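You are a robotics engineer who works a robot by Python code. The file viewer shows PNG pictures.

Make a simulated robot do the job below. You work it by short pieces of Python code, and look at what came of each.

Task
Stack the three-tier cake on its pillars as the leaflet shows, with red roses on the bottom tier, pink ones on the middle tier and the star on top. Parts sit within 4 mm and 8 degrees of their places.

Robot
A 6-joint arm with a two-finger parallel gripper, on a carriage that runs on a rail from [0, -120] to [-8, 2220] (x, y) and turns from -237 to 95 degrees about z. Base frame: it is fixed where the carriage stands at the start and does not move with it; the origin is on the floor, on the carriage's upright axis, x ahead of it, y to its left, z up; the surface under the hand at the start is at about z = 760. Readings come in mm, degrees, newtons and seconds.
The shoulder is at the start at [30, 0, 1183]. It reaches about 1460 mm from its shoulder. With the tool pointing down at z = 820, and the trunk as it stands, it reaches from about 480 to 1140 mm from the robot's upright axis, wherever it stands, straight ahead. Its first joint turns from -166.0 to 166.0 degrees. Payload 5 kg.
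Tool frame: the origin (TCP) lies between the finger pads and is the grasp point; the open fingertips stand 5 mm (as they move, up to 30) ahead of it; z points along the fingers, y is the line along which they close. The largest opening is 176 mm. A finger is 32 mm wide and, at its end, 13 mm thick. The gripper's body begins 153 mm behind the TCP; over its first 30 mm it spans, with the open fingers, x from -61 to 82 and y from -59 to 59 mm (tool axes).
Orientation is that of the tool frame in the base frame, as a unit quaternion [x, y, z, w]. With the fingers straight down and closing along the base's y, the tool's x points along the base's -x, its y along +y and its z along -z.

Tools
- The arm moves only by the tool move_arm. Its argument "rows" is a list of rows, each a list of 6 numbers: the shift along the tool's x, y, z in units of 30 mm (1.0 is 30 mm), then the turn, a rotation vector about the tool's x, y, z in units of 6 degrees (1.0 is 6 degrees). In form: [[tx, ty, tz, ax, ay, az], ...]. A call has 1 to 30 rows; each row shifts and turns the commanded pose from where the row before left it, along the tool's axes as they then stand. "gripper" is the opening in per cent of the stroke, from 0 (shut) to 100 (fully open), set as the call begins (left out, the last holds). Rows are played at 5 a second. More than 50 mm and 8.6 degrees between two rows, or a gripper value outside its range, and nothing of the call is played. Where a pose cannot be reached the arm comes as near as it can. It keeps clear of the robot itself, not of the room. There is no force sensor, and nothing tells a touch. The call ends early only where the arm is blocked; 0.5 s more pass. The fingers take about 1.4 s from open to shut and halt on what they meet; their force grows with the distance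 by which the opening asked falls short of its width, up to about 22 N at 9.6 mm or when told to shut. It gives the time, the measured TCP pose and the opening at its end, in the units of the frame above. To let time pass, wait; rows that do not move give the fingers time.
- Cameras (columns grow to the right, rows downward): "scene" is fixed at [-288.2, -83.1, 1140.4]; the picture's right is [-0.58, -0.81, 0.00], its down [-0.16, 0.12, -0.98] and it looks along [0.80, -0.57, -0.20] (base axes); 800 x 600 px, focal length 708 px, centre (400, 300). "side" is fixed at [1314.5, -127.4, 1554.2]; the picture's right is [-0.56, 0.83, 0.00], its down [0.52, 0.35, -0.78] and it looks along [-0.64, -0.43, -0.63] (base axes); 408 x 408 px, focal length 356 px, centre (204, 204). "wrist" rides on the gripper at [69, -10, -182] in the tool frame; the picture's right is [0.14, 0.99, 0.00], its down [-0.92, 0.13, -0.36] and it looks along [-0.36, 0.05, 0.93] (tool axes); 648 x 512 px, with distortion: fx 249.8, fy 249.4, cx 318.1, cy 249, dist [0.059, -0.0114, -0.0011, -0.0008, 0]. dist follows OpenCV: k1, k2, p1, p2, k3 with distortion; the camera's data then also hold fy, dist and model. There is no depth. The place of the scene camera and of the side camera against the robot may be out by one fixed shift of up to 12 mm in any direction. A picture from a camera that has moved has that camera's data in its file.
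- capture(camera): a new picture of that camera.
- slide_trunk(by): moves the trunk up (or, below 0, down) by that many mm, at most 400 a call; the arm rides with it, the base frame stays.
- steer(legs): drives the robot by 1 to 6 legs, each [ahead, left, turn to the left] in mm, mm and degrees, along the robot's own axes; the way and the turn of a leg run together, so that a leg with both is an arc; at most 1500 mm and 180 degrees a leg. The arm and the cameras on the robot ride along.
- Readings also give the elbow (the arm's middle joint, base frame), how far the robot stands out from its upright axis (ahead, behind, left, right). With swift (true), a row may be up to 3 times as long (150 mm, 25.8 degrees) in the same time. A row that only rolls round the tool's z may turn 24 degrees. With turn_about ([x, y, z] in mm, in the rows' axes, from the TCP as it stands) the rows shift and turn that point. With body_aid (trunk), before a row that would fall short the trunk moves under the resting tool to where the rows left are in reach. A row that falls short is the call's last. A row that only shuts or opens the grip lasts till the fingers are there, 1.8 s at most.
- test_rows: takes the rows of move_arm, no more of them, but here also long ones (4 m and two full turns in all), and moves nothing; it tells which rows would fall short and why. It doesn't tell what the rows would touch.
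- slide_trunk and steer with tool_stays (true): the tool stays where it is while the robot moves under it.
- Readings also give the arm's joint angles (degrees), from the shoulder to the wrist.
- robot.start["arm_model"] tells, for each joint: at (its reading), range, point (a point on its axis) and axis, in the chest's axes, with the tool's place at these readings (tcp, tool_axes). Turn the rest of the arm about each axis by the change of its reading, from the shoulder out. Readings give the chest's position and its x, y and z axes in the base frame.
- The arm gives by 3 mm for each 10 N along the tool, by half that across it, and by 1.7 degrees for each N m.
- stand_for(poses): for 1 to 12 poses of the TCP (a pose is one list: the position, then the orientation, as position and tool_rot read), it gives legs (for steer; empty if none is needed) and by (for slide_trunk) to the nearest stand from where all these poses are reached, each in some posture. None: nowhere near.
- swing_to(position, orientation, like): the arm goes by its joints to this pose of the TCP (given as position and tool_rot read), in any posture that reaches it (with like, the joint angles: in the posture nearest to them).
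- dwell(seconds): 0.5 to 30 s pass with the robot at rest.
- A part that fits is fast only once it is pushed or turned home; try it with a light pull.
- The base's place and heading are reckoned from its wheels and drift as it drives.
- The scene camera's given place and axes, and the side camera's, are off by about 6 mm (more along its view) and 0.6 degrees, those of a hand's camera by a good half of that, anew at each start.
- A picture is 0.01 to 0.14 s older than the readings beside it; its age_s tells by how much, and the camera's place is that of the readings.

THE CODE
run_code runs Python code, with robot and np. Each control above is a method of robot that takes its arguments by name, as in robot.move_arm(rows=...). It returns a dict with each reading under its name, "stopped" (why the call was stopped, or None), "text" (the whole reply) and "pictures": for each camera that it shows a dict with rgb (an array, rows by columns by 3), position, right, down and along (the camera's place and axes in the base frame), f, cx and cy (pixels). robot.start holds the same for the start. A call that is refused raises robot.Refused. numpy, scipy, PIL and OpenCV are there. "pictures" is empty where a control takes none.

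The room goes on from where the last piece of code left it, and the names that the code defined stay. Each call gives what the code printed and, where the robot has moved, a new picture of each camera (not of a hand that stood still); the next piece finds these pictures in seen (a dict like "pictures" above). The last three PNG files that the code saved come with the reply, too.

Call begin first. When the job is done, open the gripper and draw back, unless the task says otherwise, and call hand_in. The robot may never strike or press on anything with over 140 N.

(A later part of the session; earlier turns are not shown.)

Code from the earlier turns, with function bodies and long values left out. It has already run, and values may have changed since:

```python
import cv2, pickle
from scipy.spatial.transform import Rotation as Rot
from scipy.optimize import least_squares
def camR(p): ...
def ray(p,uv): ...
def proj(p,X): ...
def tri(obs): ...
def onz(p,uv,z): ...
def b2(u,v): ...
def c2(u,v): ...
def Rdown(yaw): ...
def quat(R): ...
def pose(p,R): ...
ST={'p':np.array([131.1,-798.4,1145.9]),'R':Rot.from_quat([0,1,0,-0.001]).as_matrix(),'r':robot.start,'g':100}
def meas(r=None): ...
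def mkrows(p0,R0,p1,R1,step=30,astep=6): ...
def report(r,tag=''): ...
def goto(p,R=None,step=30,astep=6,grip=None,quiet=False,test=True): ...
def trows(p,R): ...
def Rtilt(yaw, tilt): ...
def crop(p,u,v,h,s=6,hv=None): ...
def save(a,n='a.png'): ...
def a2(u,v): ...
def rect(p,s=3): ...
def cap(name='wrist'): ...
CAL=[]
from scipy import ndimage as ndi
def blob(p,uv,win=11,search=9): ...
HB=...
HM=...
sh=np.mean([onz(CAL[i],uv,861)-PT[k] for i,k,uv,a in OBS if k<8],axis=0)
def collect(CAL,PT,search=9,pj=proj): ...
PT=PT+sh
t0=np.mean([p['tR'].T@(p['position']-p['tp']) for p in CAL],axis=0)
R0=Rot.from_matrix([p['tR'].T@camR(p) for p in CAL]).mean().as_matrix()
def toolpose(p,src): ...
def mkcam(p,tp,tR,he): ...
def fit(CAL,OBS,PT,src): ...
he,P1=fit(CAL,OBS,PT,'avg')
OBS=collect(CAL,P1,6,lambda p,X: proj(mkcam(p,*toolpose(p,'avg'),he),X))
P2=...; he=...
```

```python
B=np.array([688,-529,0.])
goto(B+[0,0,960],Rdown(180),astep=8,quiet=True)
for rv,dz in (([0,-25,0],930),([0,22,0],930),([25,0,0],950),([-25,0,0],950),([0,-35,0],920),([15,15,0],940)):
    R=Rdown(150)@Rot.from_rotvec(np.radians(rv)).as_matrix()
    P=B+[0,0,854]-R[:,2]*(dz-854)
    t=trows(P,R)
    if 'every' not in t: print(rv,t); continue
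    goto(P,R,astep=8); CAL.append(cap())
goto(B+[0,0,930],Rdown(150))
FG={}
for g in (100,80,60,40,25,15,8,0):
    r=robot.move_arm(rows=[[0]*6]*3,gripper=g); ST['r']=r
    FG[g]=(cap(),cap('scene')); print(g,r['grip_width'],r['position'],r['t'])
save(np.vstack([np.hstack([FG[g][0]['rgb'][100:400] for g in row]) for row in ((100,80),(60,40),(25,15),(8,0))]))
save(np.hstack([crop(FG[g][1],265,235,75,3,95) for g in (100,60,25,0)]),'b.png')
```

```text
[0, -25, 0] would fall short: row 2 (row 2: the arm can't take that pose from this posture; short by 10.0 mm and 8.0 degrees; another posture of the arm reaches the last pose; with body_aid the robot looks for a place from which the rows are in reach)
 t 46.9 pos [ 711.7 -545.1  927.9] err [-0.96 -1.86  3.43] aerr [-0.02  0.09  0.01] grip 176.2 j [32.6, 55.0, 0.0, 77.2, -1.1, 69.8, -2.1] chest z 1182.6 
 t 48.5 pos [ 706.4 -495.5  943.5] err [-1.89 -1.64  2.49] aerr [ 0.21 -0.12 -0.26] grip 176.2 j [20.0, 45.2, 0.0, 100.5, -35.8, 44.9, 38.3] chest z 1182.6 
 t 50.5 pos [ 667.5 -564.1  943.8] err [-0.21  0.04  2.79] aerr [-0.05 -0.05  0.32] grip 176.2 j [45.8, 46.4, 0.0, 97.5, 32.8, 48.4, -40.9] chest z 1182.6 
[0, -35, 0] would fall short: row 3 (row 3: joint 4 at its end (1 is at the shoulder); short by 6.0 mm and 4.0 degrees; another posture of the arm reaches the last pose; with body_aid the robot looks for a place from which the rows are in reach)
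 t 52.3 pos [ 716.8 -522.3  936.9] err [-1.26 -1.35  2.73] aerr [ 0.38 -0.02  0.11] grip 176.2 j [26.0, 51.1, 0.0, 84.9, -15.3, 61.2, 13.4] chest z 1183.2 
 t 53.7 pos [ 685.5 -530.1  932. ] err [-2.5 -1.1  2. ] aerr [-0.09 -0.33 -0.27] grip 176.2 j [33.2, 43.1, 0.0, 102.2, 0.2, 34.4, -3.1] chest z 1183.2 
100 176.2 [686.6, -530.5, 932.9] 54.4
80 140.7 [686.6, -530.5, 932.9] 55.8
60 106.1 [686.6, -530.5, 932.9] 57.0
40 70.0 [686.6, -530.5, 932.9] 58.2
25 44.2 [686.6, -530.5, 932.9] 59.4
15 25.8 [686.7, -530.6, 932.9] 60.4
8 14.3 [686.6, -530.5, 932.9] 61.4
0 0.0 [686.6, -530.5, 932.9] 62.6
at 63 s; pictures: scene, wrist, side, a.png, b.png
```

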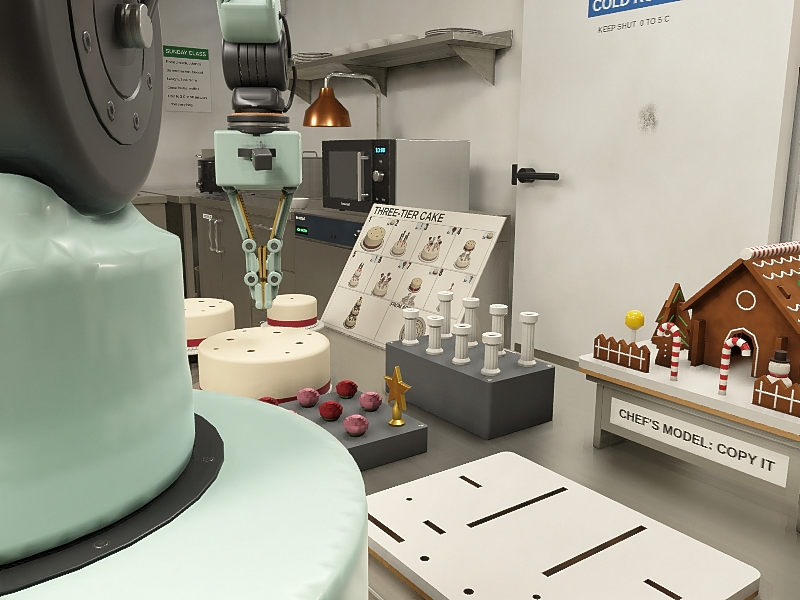

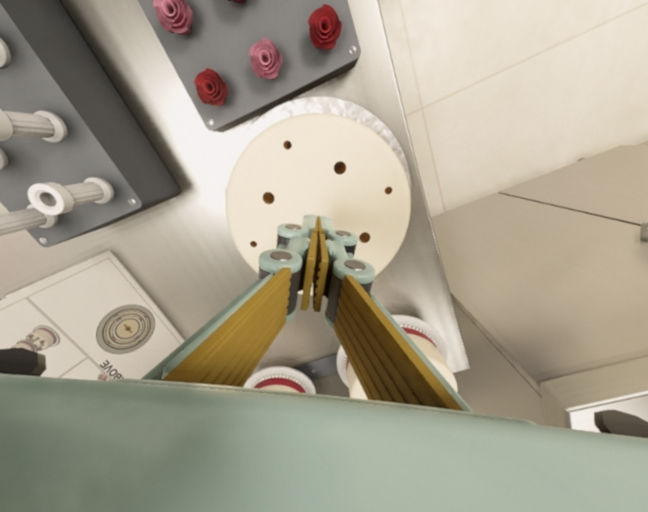

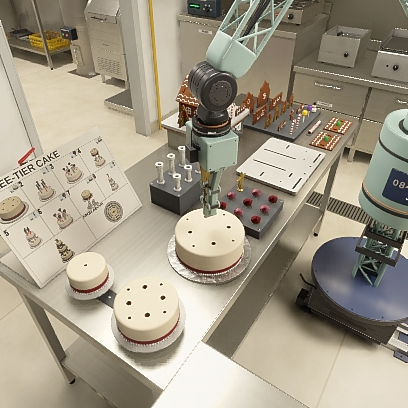

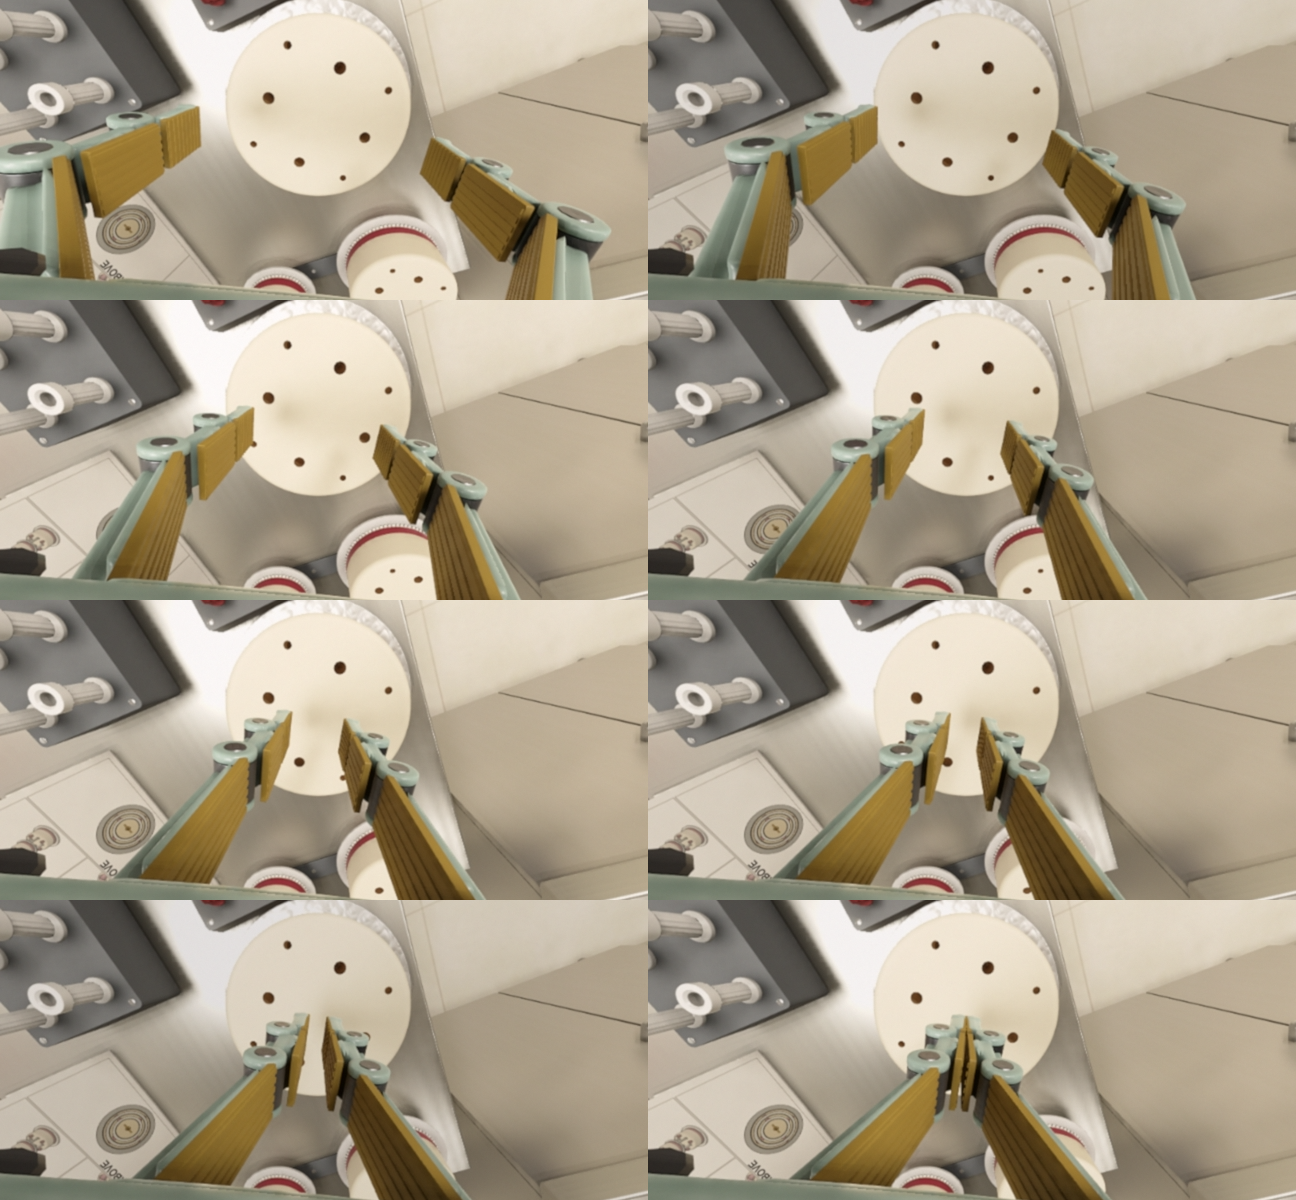

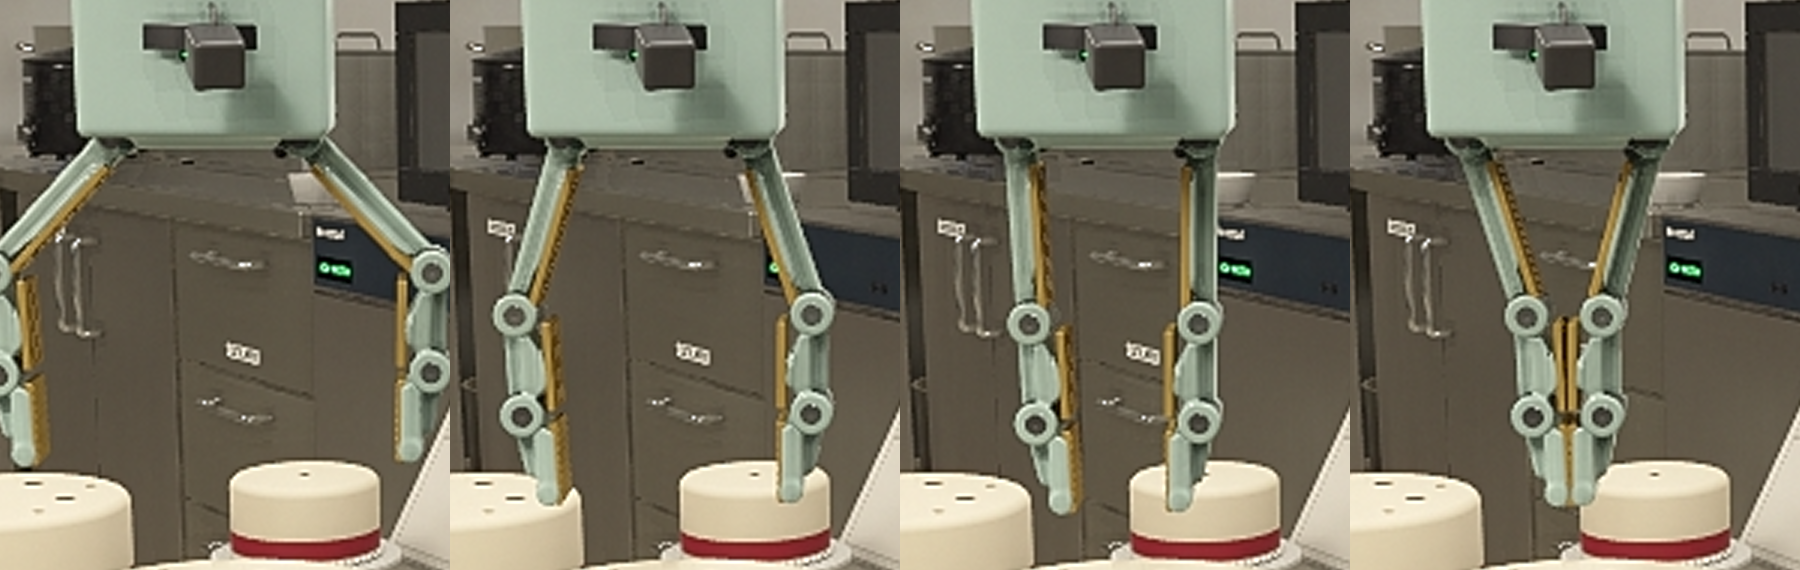

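```python
CAL.append(FG[100][0])
import io,contextlib
with contextlib.redirect_stdout(io.StringIO()):
    OBS=collect(CAL,P2,6,lambda p,X: proj(mkcam(p,*toolpose(p,'avg'),he),X))
print(len(OBS))
# full fit with a free small pose error for each view
def fit2(CAL,OBS,PT,he0):
    ks=sorted(k for k in set(o[1] for o in OBS) if sum(o[1]==k for o in OBS)>=3)
    O=[o for o in OBS if o[1] in ks]; TP=[toolpose(p,'avg') for p in CAL]; n=len(CAL); m=len(ks)*3
    def res(x):
        P=PT.copy(); P[ks]=x[6:6+m].reshape(-1,3); D=x[6+m:].reshape(n,6)
        cams=[proj(mkcam(p,TP[i][0]+D[i,:3],Rot.from_rotvec(np.radians(D[i,3:])).as_matrix()@TP[i][1],x[:6]),P) for i,p in enumerate(CAL)]
        return np.r_[np.concatenate([cams[i][k]-uv for i,k,uv,a in O])/0.1, x[:3]/3, x[3:6]/0.4,(D[:,:3]/0.45).ravel(),(D[:,3:]/0.06).ravel()]
    s=least_squares(res,np.r_[he0,PT[ks].ravel(),np.zeros(6*n)],loss='soft_l1',f_scale=2)
    P=PT.copy(); P[ks]=s.x[6:6+m].reshape(-1,3); D=s.x[6+m:].reshape(n,6)
    cov=np.linalg.inv(s.jac.T@s.jac)
    print('rms px',0.1*np.sqrt(np.mean(s.fun[:2*len(O)]**2)),'he',s.x[:6],'sd',np.sqrt(np.diag(cov))[:9],'D sd',D.std(0)); return s.x[:6],P,D
he,P3,D=fit2(CAL,OBS,P2,he); print(P3)
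for i,p in enumerate(CAL):
    a=toolpose(p,'avg'); print(i,'true-cmd',a[0]+D[i,:3]-p['cp'],np.degrees(Rot.from_matrix(Rot.from_rotvec(np.radians(D[i,3:])).as_matrix()@a[1]@p['cR'].T).as_rotvec()))
def tipz(w): return 30-(98.3-np.sqrt(98.3**2-((w-45)/2)**2))
def toolcam(p): return mkcam(p,np.zeros(3),np.eye(3),he)
ims=[]
for g in (100,25):
    p=FG[g][0]; w=p['grip']; q=proj(toolcam(p),[[x,y,z] for y in (-w/2,w/2) for x in(-16,16) for z in (tipz(w),tipz(w)-42)])
    c=crop(p,320,240,150,6,50).copy()
    for u,v in q: cv2.circle(c,(int((u-170)*6),int((v-190)*6)),3,(255,0,0),-1)
    ims.append(c)
save(np.vstack(ims))
```

```text
233
rms px 0.04612889276334814 he [-1.98  3.59  0.9  -0.34 -0.13  0.03] sd [0.22 0.18 0.91 0.03 0.05 0.11 0.19 0.19 0.67] D sd [0.33 0.41 0.4  0.02 0.04 0.06]
[[ 648.92 -489.27  853.06]
 [ 727.8  -489.46  852.94]
 [ 727.51 -568.34  853.07]
 [ 648.68 -568.1   853.12]
 [ 688.5  -451.19  853.15]
 [ 765.92 -529.04  853.01]
 [ 687.98 -606.37  853.31]
 [ 610.65 -528.56  853.31]
 [ 945.67 -488.25  859.82]
 [1000.42 -488.06  859.94]
 [1000.52 -542.93  860.12]
 [ 945.76 -543.19  859.99]
 [ 972.94 -460.83  859.88]
 [1027.69 -515.39  860.11]
 [ 973.27 -570.38  860.07]
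 [ 918.26 -515.88  860.06]
 [ 973.19 -719.22  850.77]]
0 true-cmd [-1.5  -0.52  0.5 ] [-0.21 -0.37  0.16]
1 true-cmd [-1.09 -1.09  1.1 ] [0.19 0.01 0.19]
2 true-cmd [-0.44 -1.66  0.56] [ 0.49 -0.05  0.15]
3 true-cmd [-0.91 -0.41 -0.35] [ 0.03 -0.06  0.06]
4 true-cmd [-1.73 -1.12  0.93] [ 0.19  0.17 -0.04]
5 true-cmd [-0.83  0.13  0.24] [ 0.33  0.36 -0.06]
6 true-cmd [-0.07 -0.55  0.72] [ 0.02 -0.21  0.37]
7 true-cmd [-1.78 -1.69  1.95] [0.33 0.17 0.12]
8 true-cmd [-0.68 -0.07  1.17] [0.24 0.45 0.11]
9 true-cmd [-1.15 -0.8   1.8 ] [ 0.08 -0.48  0.37]
10 true-cmd [-0.95 -1.25  1.54] [ 0.17 -0.17  0.1 ]
11 true-cmd [-1.76 -0.53  2.29] [-0.1   0.07  0.11]
12 true-cmd [-0.72 -2.62  1.75] [-0.01 -0.08  0.12]
13 true-cmd [-1.17 -0.3   2.29] [-0.06  0.11  0.03]
14 true-cmd [-1.32 -0.48  1.34] [-0.53 -0.08  0.05]
15 true-cmd [-1.64 -0.78  2.63] [-0.04  0.1  -0.  ]
16 true-cmd [-1.15 -1.2   1.86] [ 0.17 -0.09 -0.18]
17 true-cmd [0.29 0.07 2.26] [-0.1  -0.    0.32]
18 true-cmd [-1.43 -1.56  2.98] [ 0.35 -0.06 -0.04]
19 true-cmd [-1.8  -1.25  2.71] [ 0.05 -0.15 -0.19]
at 63 s; pictures: a.png
```

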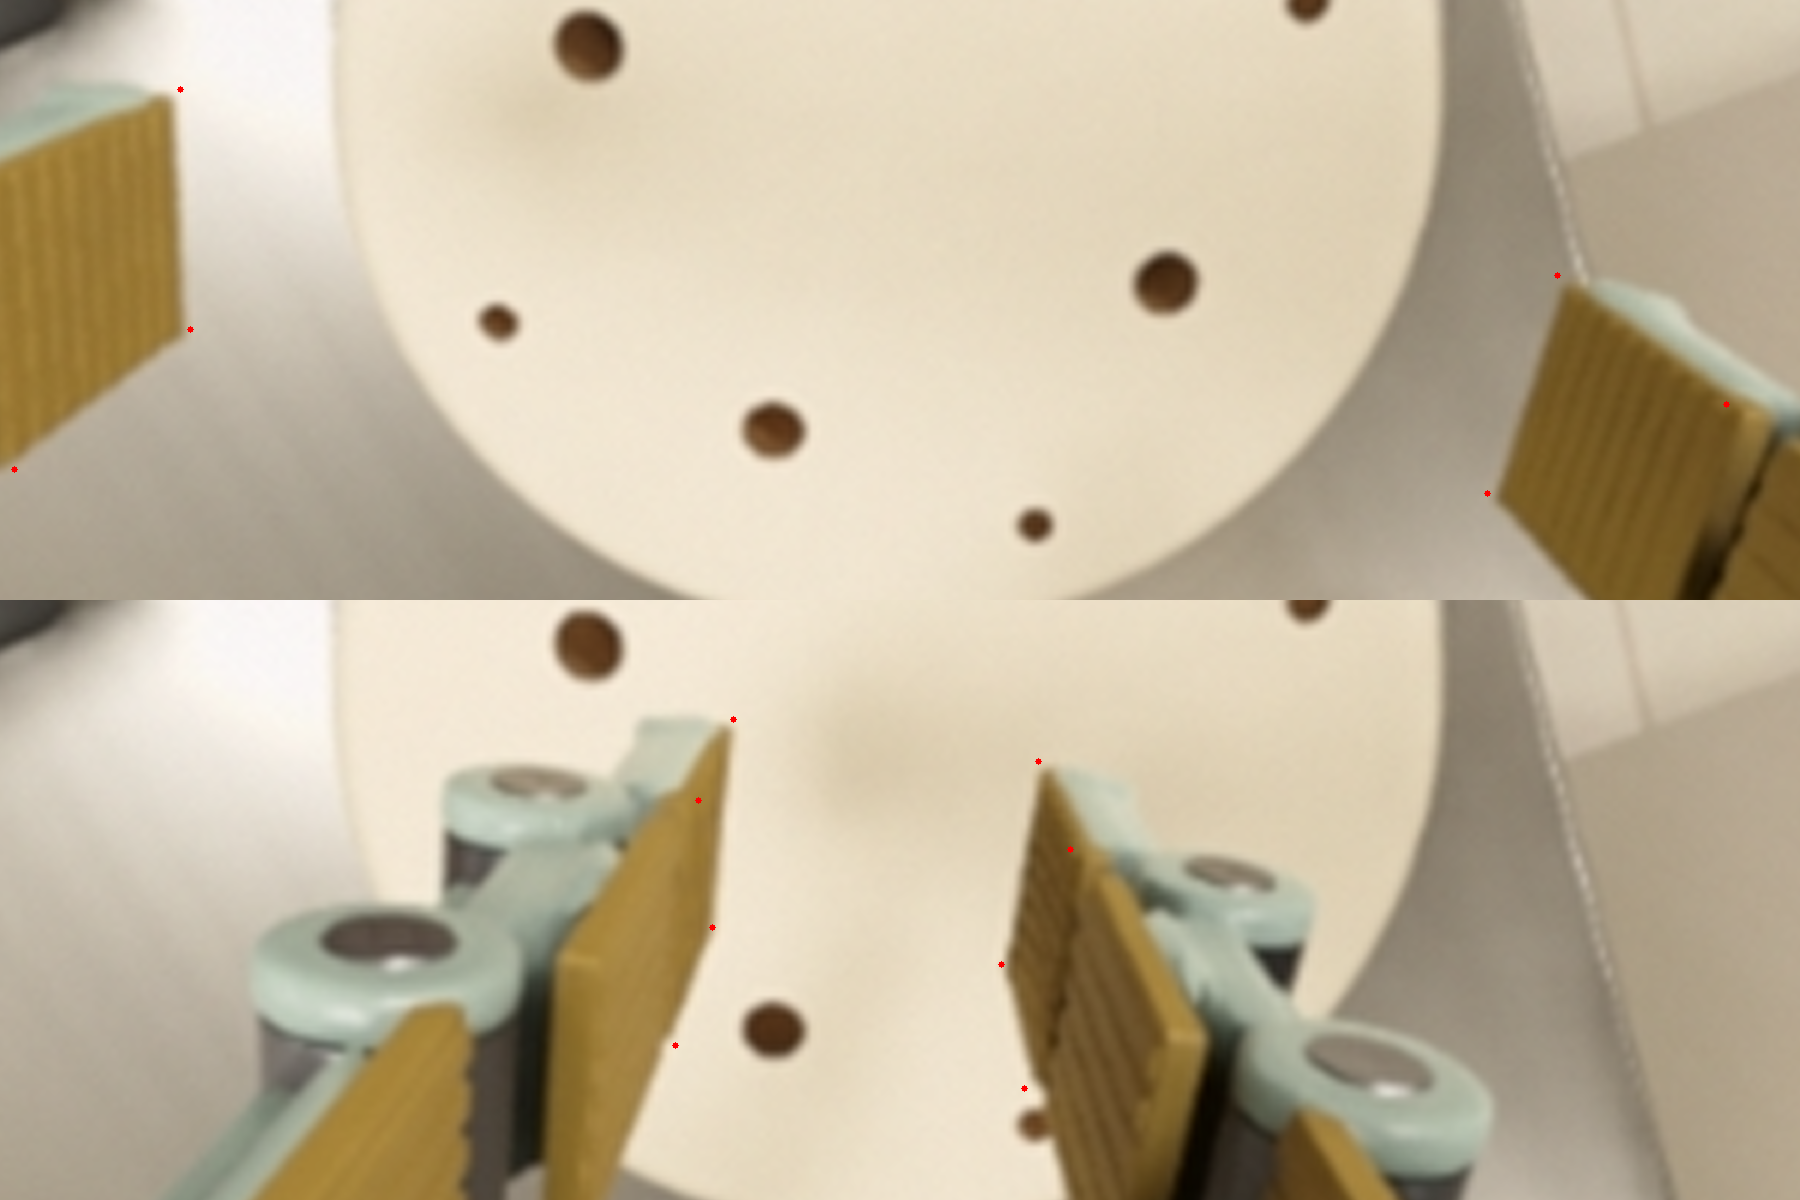

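```python
PT=P3.copy()
def wc(p): return mkcam(p,*toolpose(p,'avg'),he)
for grp in ((0,1,2,3),(4,5,6,7),(8,9,10,11),(12,13,14,15),(16,)):
    ds=[]
    for i,k,uv,a in OBS:
        if k in grp:
            c=wc(CAL[i]); t=np.linspace(0,2*np.pi,40,endpoint=False); q=proj(c,PT[k]+5*np.c_[np.cos(t),np.sin(t),0*t])
            ds.append(10*np.sqrt(a/cv2.contourArea(q.astype(np.float32))))
    print(grp,np.median(ds),np.std(ds))
goto([688,-529,990],grip=100,quiet=True)
RK=[]
for P,yaw in (([490,-770,965],90),([440,-790,955],90),([540,-790,955],90),([530,-760,965],135),([560,-760,955],180),([480,-760,955],180),([490,-720,965],230),([490,-700,955],270)):
    goto(P,Rdown(yaw),astep=8); RK.append(cap())
save(np.vstack([np.hstack([RK[i]['rgb'][:380] for i in row]) for row in ((0,1),(2,3),(4,5),(6,7))]))
save(crop(RK[0],320,190,150,6,90),'b.png')
```

```text
(0, 1, 2, 3) 12.2090308919799 0.10824004134861244
(4, 5, 6, 7) 7.439941779330509 0.13265640606319462
(8, 9, 10, 11) 11.967307608531621 0.22526000652989261
(12, 13, 14, 15) 7.265912999621724 0.20045539268660154
(16,) 7.092183733571371 0.1569278161577865
 t 66.4 pos [ 486.8 -773.8  966.8] err [-3.2 -3.8  1.8] aerr [ 0.24 -0.08  0.16] grip 176.1 j [55.9, 42.8, 0.0, 96.8, 0.6, 40.5, 33.6] chest z 1183.2 
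 t 67.2 pos [ 437.6 -790.6  957.4] err [-2.4 -0.6  2.4] aerr [ 0.41 -0.41  0.16] grip 176.1 j [59.6, 42.6, 0.0, 98.9, 1.0, 38.4, 29.5] chest z 1183.2 
 t 68.5 pos [ 537.4 -792.3  957.9] err [-2.6 -2.3  2.9] aerr [ 0.24 -0.08  0.16] grip 176.1 j [53.7, 46.2, 0.0, 90.1, 0.1, 43.9, 36.1] chest z 1183.2 
 t 70.2 pos [ 529.6 -761.   967. ] err [-0.4 -1.   2. ] aerr [-0.11  0.04  0.08] grip 176.1 j [52.8, 43.5, 0.0, 94.9, -0.1, 41.4, -7.9] chest z 1183.2 
 t 71.9 pos [ 558.9 -761.4  956.9] err [-1.1 -1.4  1.9] aerr [0.   0.11 0.11] grip 176.1 j [51.2, 45.4, 0.0, 92.2, -0.2, 42.3, -51.1] chest z 1183.2 
 t 73.0 pos [ 480.3 -761.1  956.7] err [ 0.3 -1.1  1.7] aerr [-0.23 -0.46  0.  ] grip 176.1 j [55.7, 42.3, 0.0, 99.8, 0.4, 37.5, -56.0] chest z 1183.2 
 t 74.8 pos [ 489.6 -720.6  966.7] err [-0.4 -0.6  1.7] aerr [-0.21 -0.1   0.05] grip 176.1 j [53.4, 40.1, 0.0, 103.5, 0.0, 36.2, -103.5] chest z 1183.2 
 t 76.1 pos [ 489.7 -700.2  955.8] err [-0.3 -0.2  0.8] aerr [0.   0.32 0.49] grip 176.1 j [52.4, 40.0, 0.0, 105.5, -0.4, 34.6, -142.7] chest z 1183.2
at 76 s; pictures: scene, wrist, side, a.png, b.png
```

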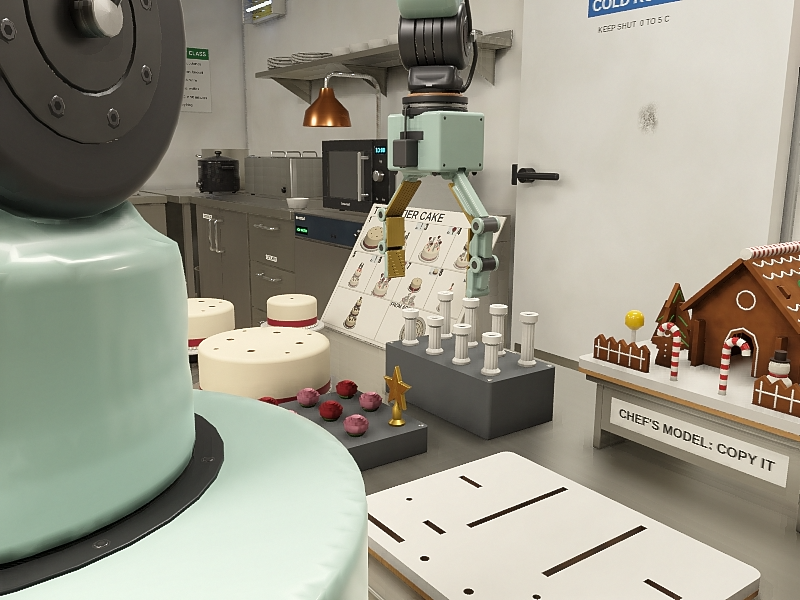

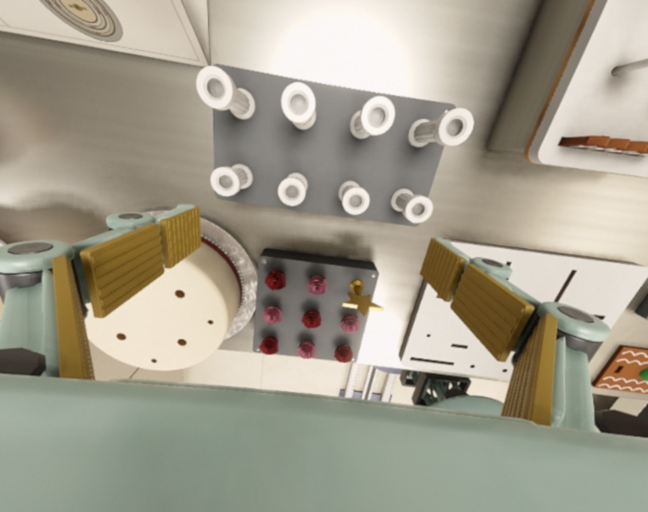

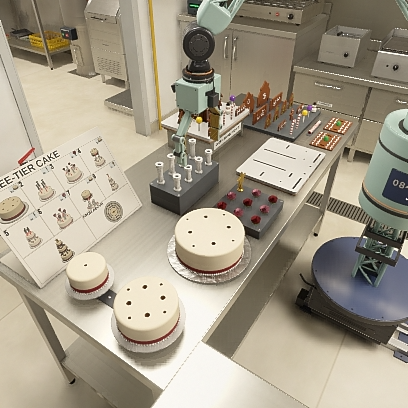

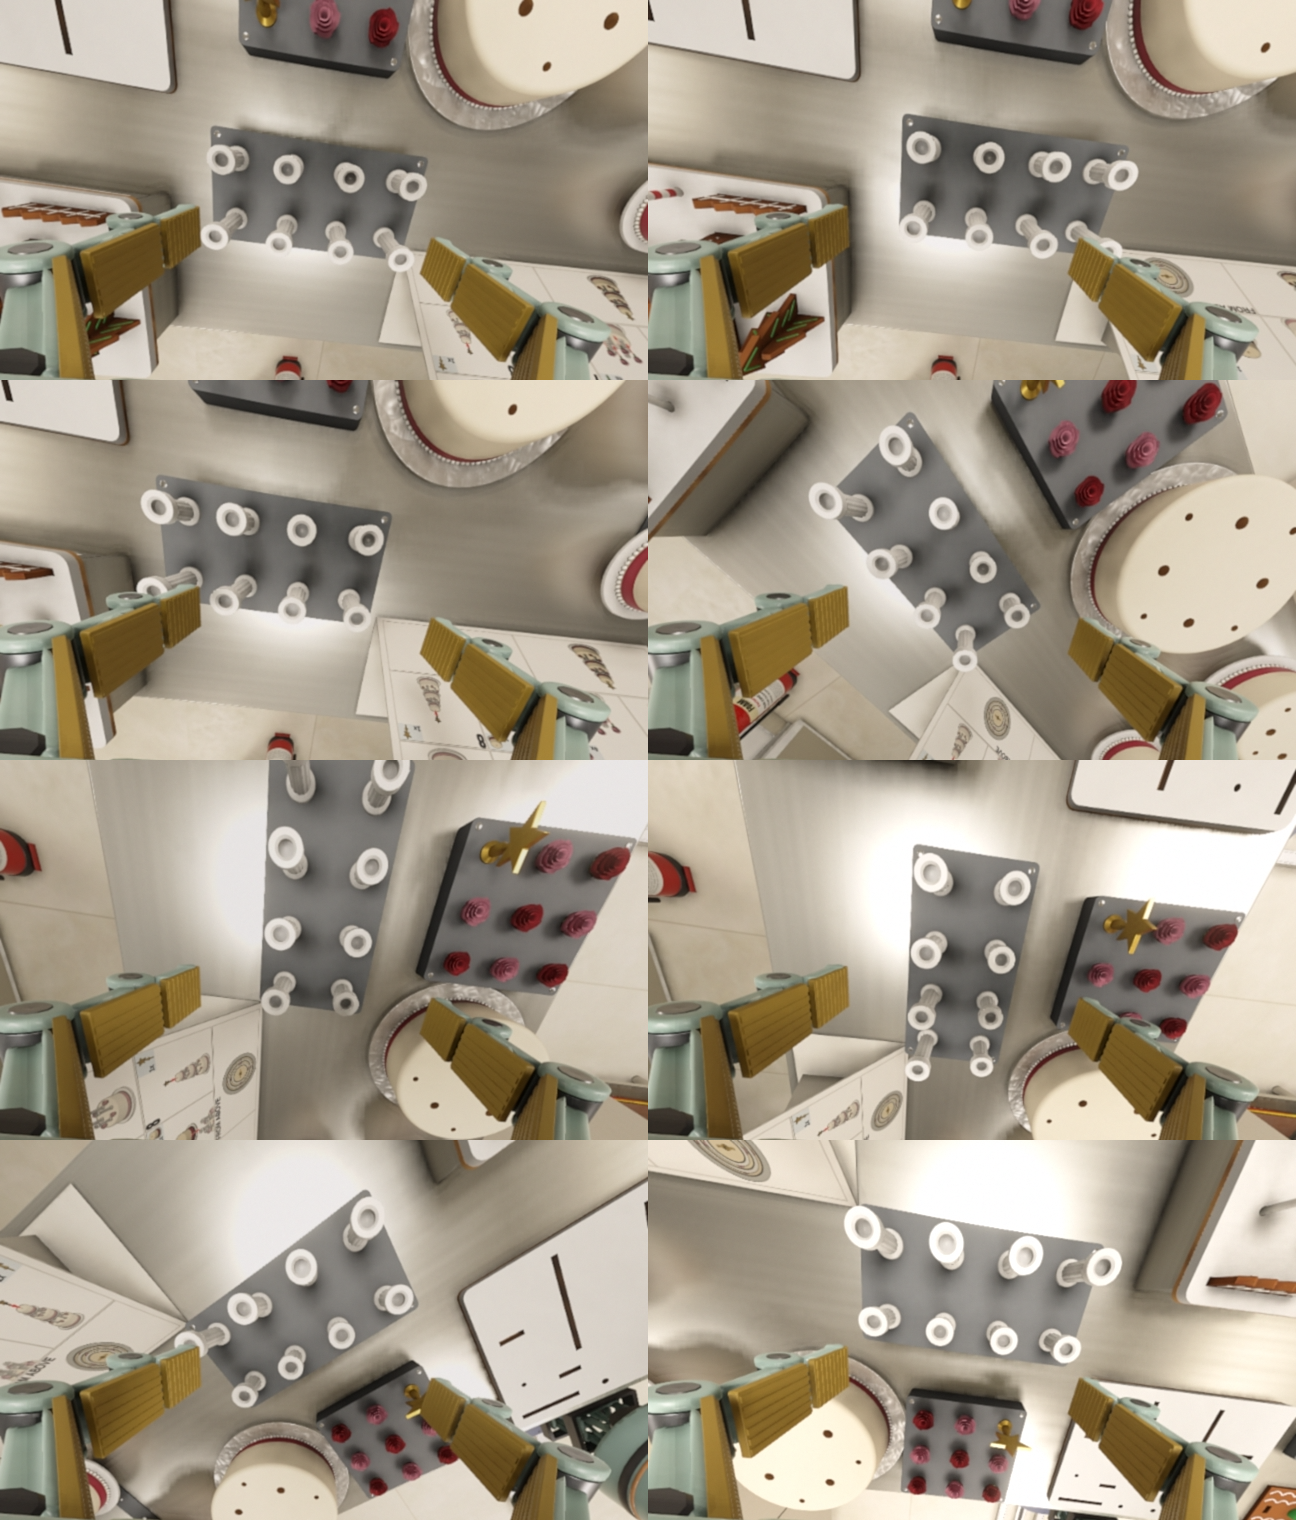

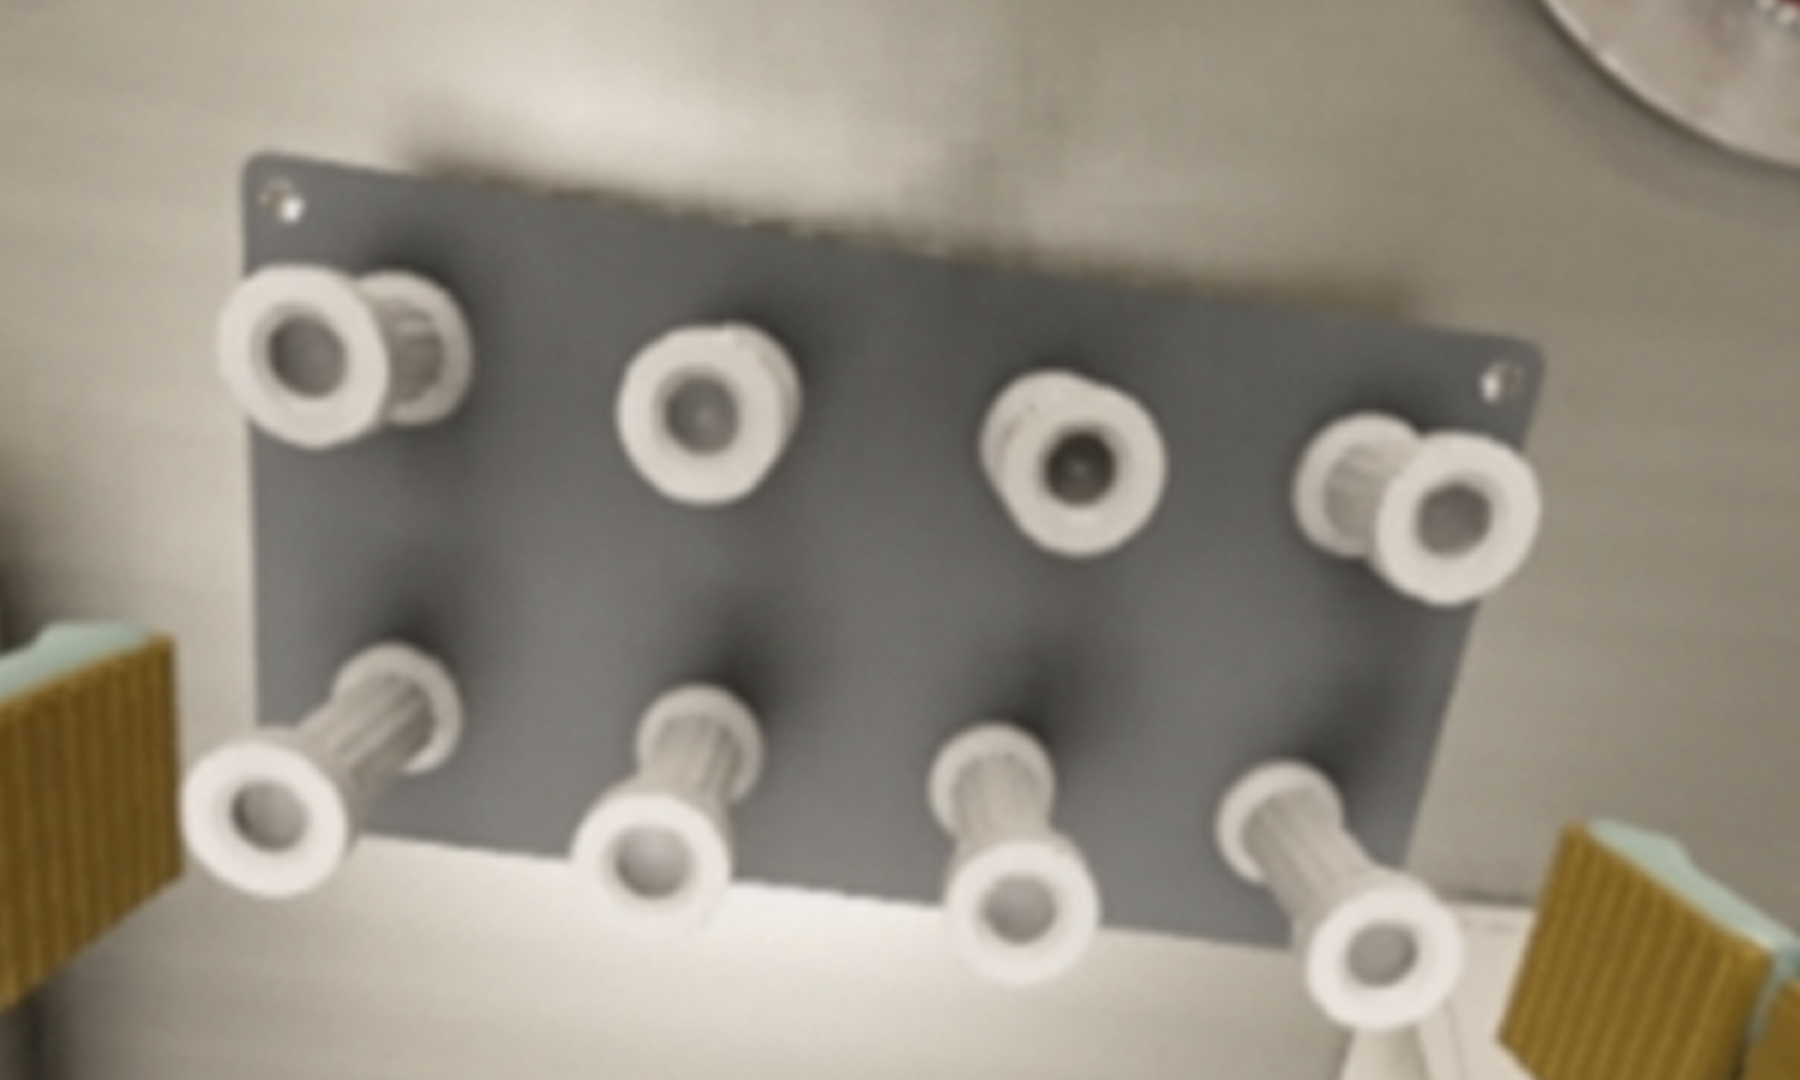

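```python
def samp(img,q):
    return ndi.map_coordinates(img,[q[...,1],q[...,0]],order=3,mode='nearest')
def gray(p):
    if 'g' not in p: p['g']=p['rgb'].astype(float).mean(2)
    return p['g']
def circ(c,X,r,pol=1,rng=3,img=None,angs=None,fixr=False,ming=4,it=3,ax=None):
    img=gray(c) if img is None else img
    X=np.array(X,float); t=np.linspace(0,2*np.pi,48,endpoint=False) if angs is None else np.radians(angs)
    e1,e2=(np.array([1.,0,0]),np.array([0,1.,0])) if ax is None else ax
    U=np.cos(t)[:,None]*e1+np.sin(t)[:,None]*e2; r0=r
    for k in range(it):
        rr=np.arange(max(r-rng,0.3),r+rng,0.1)
        q=proj(c,(X+rr[None,:,None]*U[:,None,:]).reshape(-1,3)).reshape(len(t),len(rr),2)
        if q.min()<2 or q[...,0].max()>img.shape[1]-3 or q[...,1].max()>img.shape[0]-3: return None
        g=np.gradient(ndi.gaussian_filter1d(samp(img,q),2.5,axis=1),0.1,axis=1); g=g*pol if pol else abs(g)
        j=g.argmax(1); ok=(g.max(1)>ming)&(j>1)&(j<len(rr)-2)
        if ok.sum()<0.4*len(t): return None
        E=np.c_[np.cos(t),np.sin(t)][ok]*rr[j][ok,None]
        s=least_squares(lambda x: np.hypot(*(E-x[:2]).T)-(r0 if fixr else x[2]),[0,0,r],loss='cauchy',f_scale=0.2)
        X=X+s.x[0]*e1+s.x[1]*e2; r=r0 if fixr else s.x[2]; rng=max(1.5,rng*0.7)
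    return X,r,np.median(abs(s.fun)),ok.mean()
PIL=np.array([[391+62*i,y,z] for y,z in ((-796.5,914),(-727,894)) for i in range(4)],float)
O2=[]
for i,p in enumerate(RK):
    c=wc(p); s=''
    for k in range(8):
        f=circ(c,PIL[k],6,1,4)
        if f and f[2]<0.2 and 4.5<f[1]<7.5 and f[3]>0.8:
            O2.append((i,17+k,proj(c,f[0]),0)); s+=f' {k}:{np.round(f[0][:2]-PIL[k][:2],1)} r{f[1]:.1f}'
    print(i,s)
```

```text
0  0:[ 0.4 -2.4] r6.1 1:[ 0.8 -1.4] r6.6 2:[ 0.8 -1.4] r6.3 3:[ 1.2 -1.1] r6.0 4:[-0.  -1.5] r6.0 5:[ 0.3 -1. ] r6.0 6:[ 0.3 -0.6] r5.8 7:[ 0.7 -0.4] r6.0
1  0:[ 1.4 -0.3] r6.7 1:[ 1.3 -0. ] r6.7 2:[ 1.5 -0.3] r6.2 4:[ 0.9 -0.1] r6.1 5:[1.  0.1] r5.9 6:[1.2 0.4] r6.0 7:[1.3 0.6] r6.1
2  1:[ 1.  -1.9] r6.2 2:[ 0.9 -0.9] r6.7 3:[ 1.1 -1.3] r6.1 4:[ 0.3 -1.7] r6.0 5:[ 0.5 -1.3] r6.1 6:[ 0.7 -1.1] r6.0 7:[ 0.4 -0.7] r5.8
3  0:[ 1.1 -2.2] r6.1 1:[ 1.2 -1.9] r6.2 2:[ 1.2 -1.5] r6.4 3:[ 1.5 -1.6] r6.1 4:[ 0.8 -1.5] r6.1 5:[ 0.8 -0.2] r7.0 6:[ 1.  -1.1] r5.8 7:[ 1.2 -0.6] r6.1
4  1:[ 2.4 -0.6] r6.9 2:[ 1.5 -0.4] r6.9 3:[ 2.2 -0.7] r6.1 5:[ 1.4 -0.5] r6.1 6:[ 1.6 -0.2] r6.0 7:[1.8 0. ] r5.8
5  2:[ 1.1 -1.2] r6.1 3:[ 1.5 -0.9] r5.9 4:[ 0.5 -1. ] r6.1 5:[ 0.8 -0.9] r5.9 6:[ 0.8 -0.5] r5.9 7:[ 0.9 -0.1] r5.9
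6  0:[ 1.5 -1.8] r6.1 1:[ 1.6 -0.7] r7.1 2:[ 1.8 -1.3] r6.1 4:[ 1.2 -1.2] r6.1 5:[ 1.2 -0.9] r6.2 6:[ 1.6 -0.7] r5.9 7:[ 1.5 -0.4] r5.9
7  0:[ 0.8 -1.1] r6.1 1:[ 1.1 -0.2] r6.6 2:[0.7 0.2] r6.8 3:[ 1.  -0.3] r6.1 4:[ 0.7 -0.6] r6.0 5:[ 0.7 -0.2] r6.1 6:[ 0.8 -0. ] r6.0 7:[0.8 0.2] r6.1
at 76 s; pictures: none, as the robot has not moved
```

```python
PT=np.vstack([PT[:17],PIL+[1,-0.8,0]])
O2=[]
for i,p in enumerate(RK):
    c=wc(p)
    for k in range(8):
        f=circ(c,PT[17+k],6,1,3)
        if f and f[2]<0.2 and 5.5<f[1]<6.35 and f[3]>0.8: O2.append((len(CAL)+i,17+k,proj(c,f[0]),0))
    q=proj(c,PT[:8])
    for k in range(8):
        d=blob(p,q[k],search=4)
        if d is not None: O2.append((len(CAL)+i,k,d[0],d[1]))
he,P4,D=fit2(CAL+RK,OBS+O2,PT,he); print(P4[17:]); print(P4[:4].mean(0))
PT=P4.copy()
goto([490,-600,980],Rdown(230),astep=8,quiet=True)
RS=[]
for P,yaw in (([470,-520,930],230),([500,-520,910],180),([470,-520,915],135),([470,-540,915],90),([470,-520,915],45)):
    goto(P,Rdown(yaw),astep=8); RS.append(cap())
save(np.vstack([np.hstack([crop(RS[i],320,190,150,3,130) for i in row]) for row in ((0,1),(3,4))]))
```

```text
rms px 0.04911397291494174 he [-1.78  3.67 -0.24 -0.34 -0.15  0.11] sd [0.15 0.13 0.7  0.02 0.02 0.04 0.13 0.14 0.67] D sd [0.32 0.43 0.41 0.03 0.04 0.06]
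[[ 392.41 -797.78  916.49]
 [ 454.2  -797.48  916.09]
 [ 516.   -797.44  916.  ]
 [ 577.9  -797.15  916.33]
 [ 392.01 -727.91  896.07]
 [ 453.92 -727.68  896.  ]
 [ 515.87 -727.51  896.01]
 [ 577.61 -727.33  896.29]]
[ 688.21 -528.79  852.92]
 t 78.8 pos [ 465.6 -522.2  931.4] err [-4.4 -2.2  1.4] aerr [-0.31 -0.15 -0.05] grip 176.1 j [43.8, 34.5, 0.0, 126.0, -0.4, 19.2, -93.5] chest z 1183.2 
 t 80.6 pos [ 499.2 -521.   909.6] err [-0.8 -1.  -0.4] aerr [0.11 0.23 0.  ] grip 176.1 j [41.7, 37.4, 0.0, 123.1, -0.1, 19.6, -41.6] chest z 1183.2 
 t 82.3 pos [ 468.2 -521.   915.7] err [-1.8 -1.   0.7] aerr [ 0.12 -0.3  -0.18] grip 176.1 j [43.9, 36.0, 0.0, 126.2, 1.0, 17.7, 0.4] chest z 1183.2 
 t 84.2 pos [ 468.3 -540.9  915.4] err [-1.7 -0.9  0.4] aerr [-0.08 -0.08  0.16] grip 176.1 j [45.0, 36.5, 0.0, 124.3, 0.2, 19.1, 44.7] chest z 1183.2 
 t 85.9 pos [ 470.1 -521.9  914.7] err [ 0.1 -1.9 -0.3] aerr [-0.12 -0.3   0.28] grip 176.1 j [43.6, 36.0, 0.0, 126.2, -0.1, 17.6, 91.2] chest z 1183.2
at 86 s; pictures: scene, wrist, side, a.png
```

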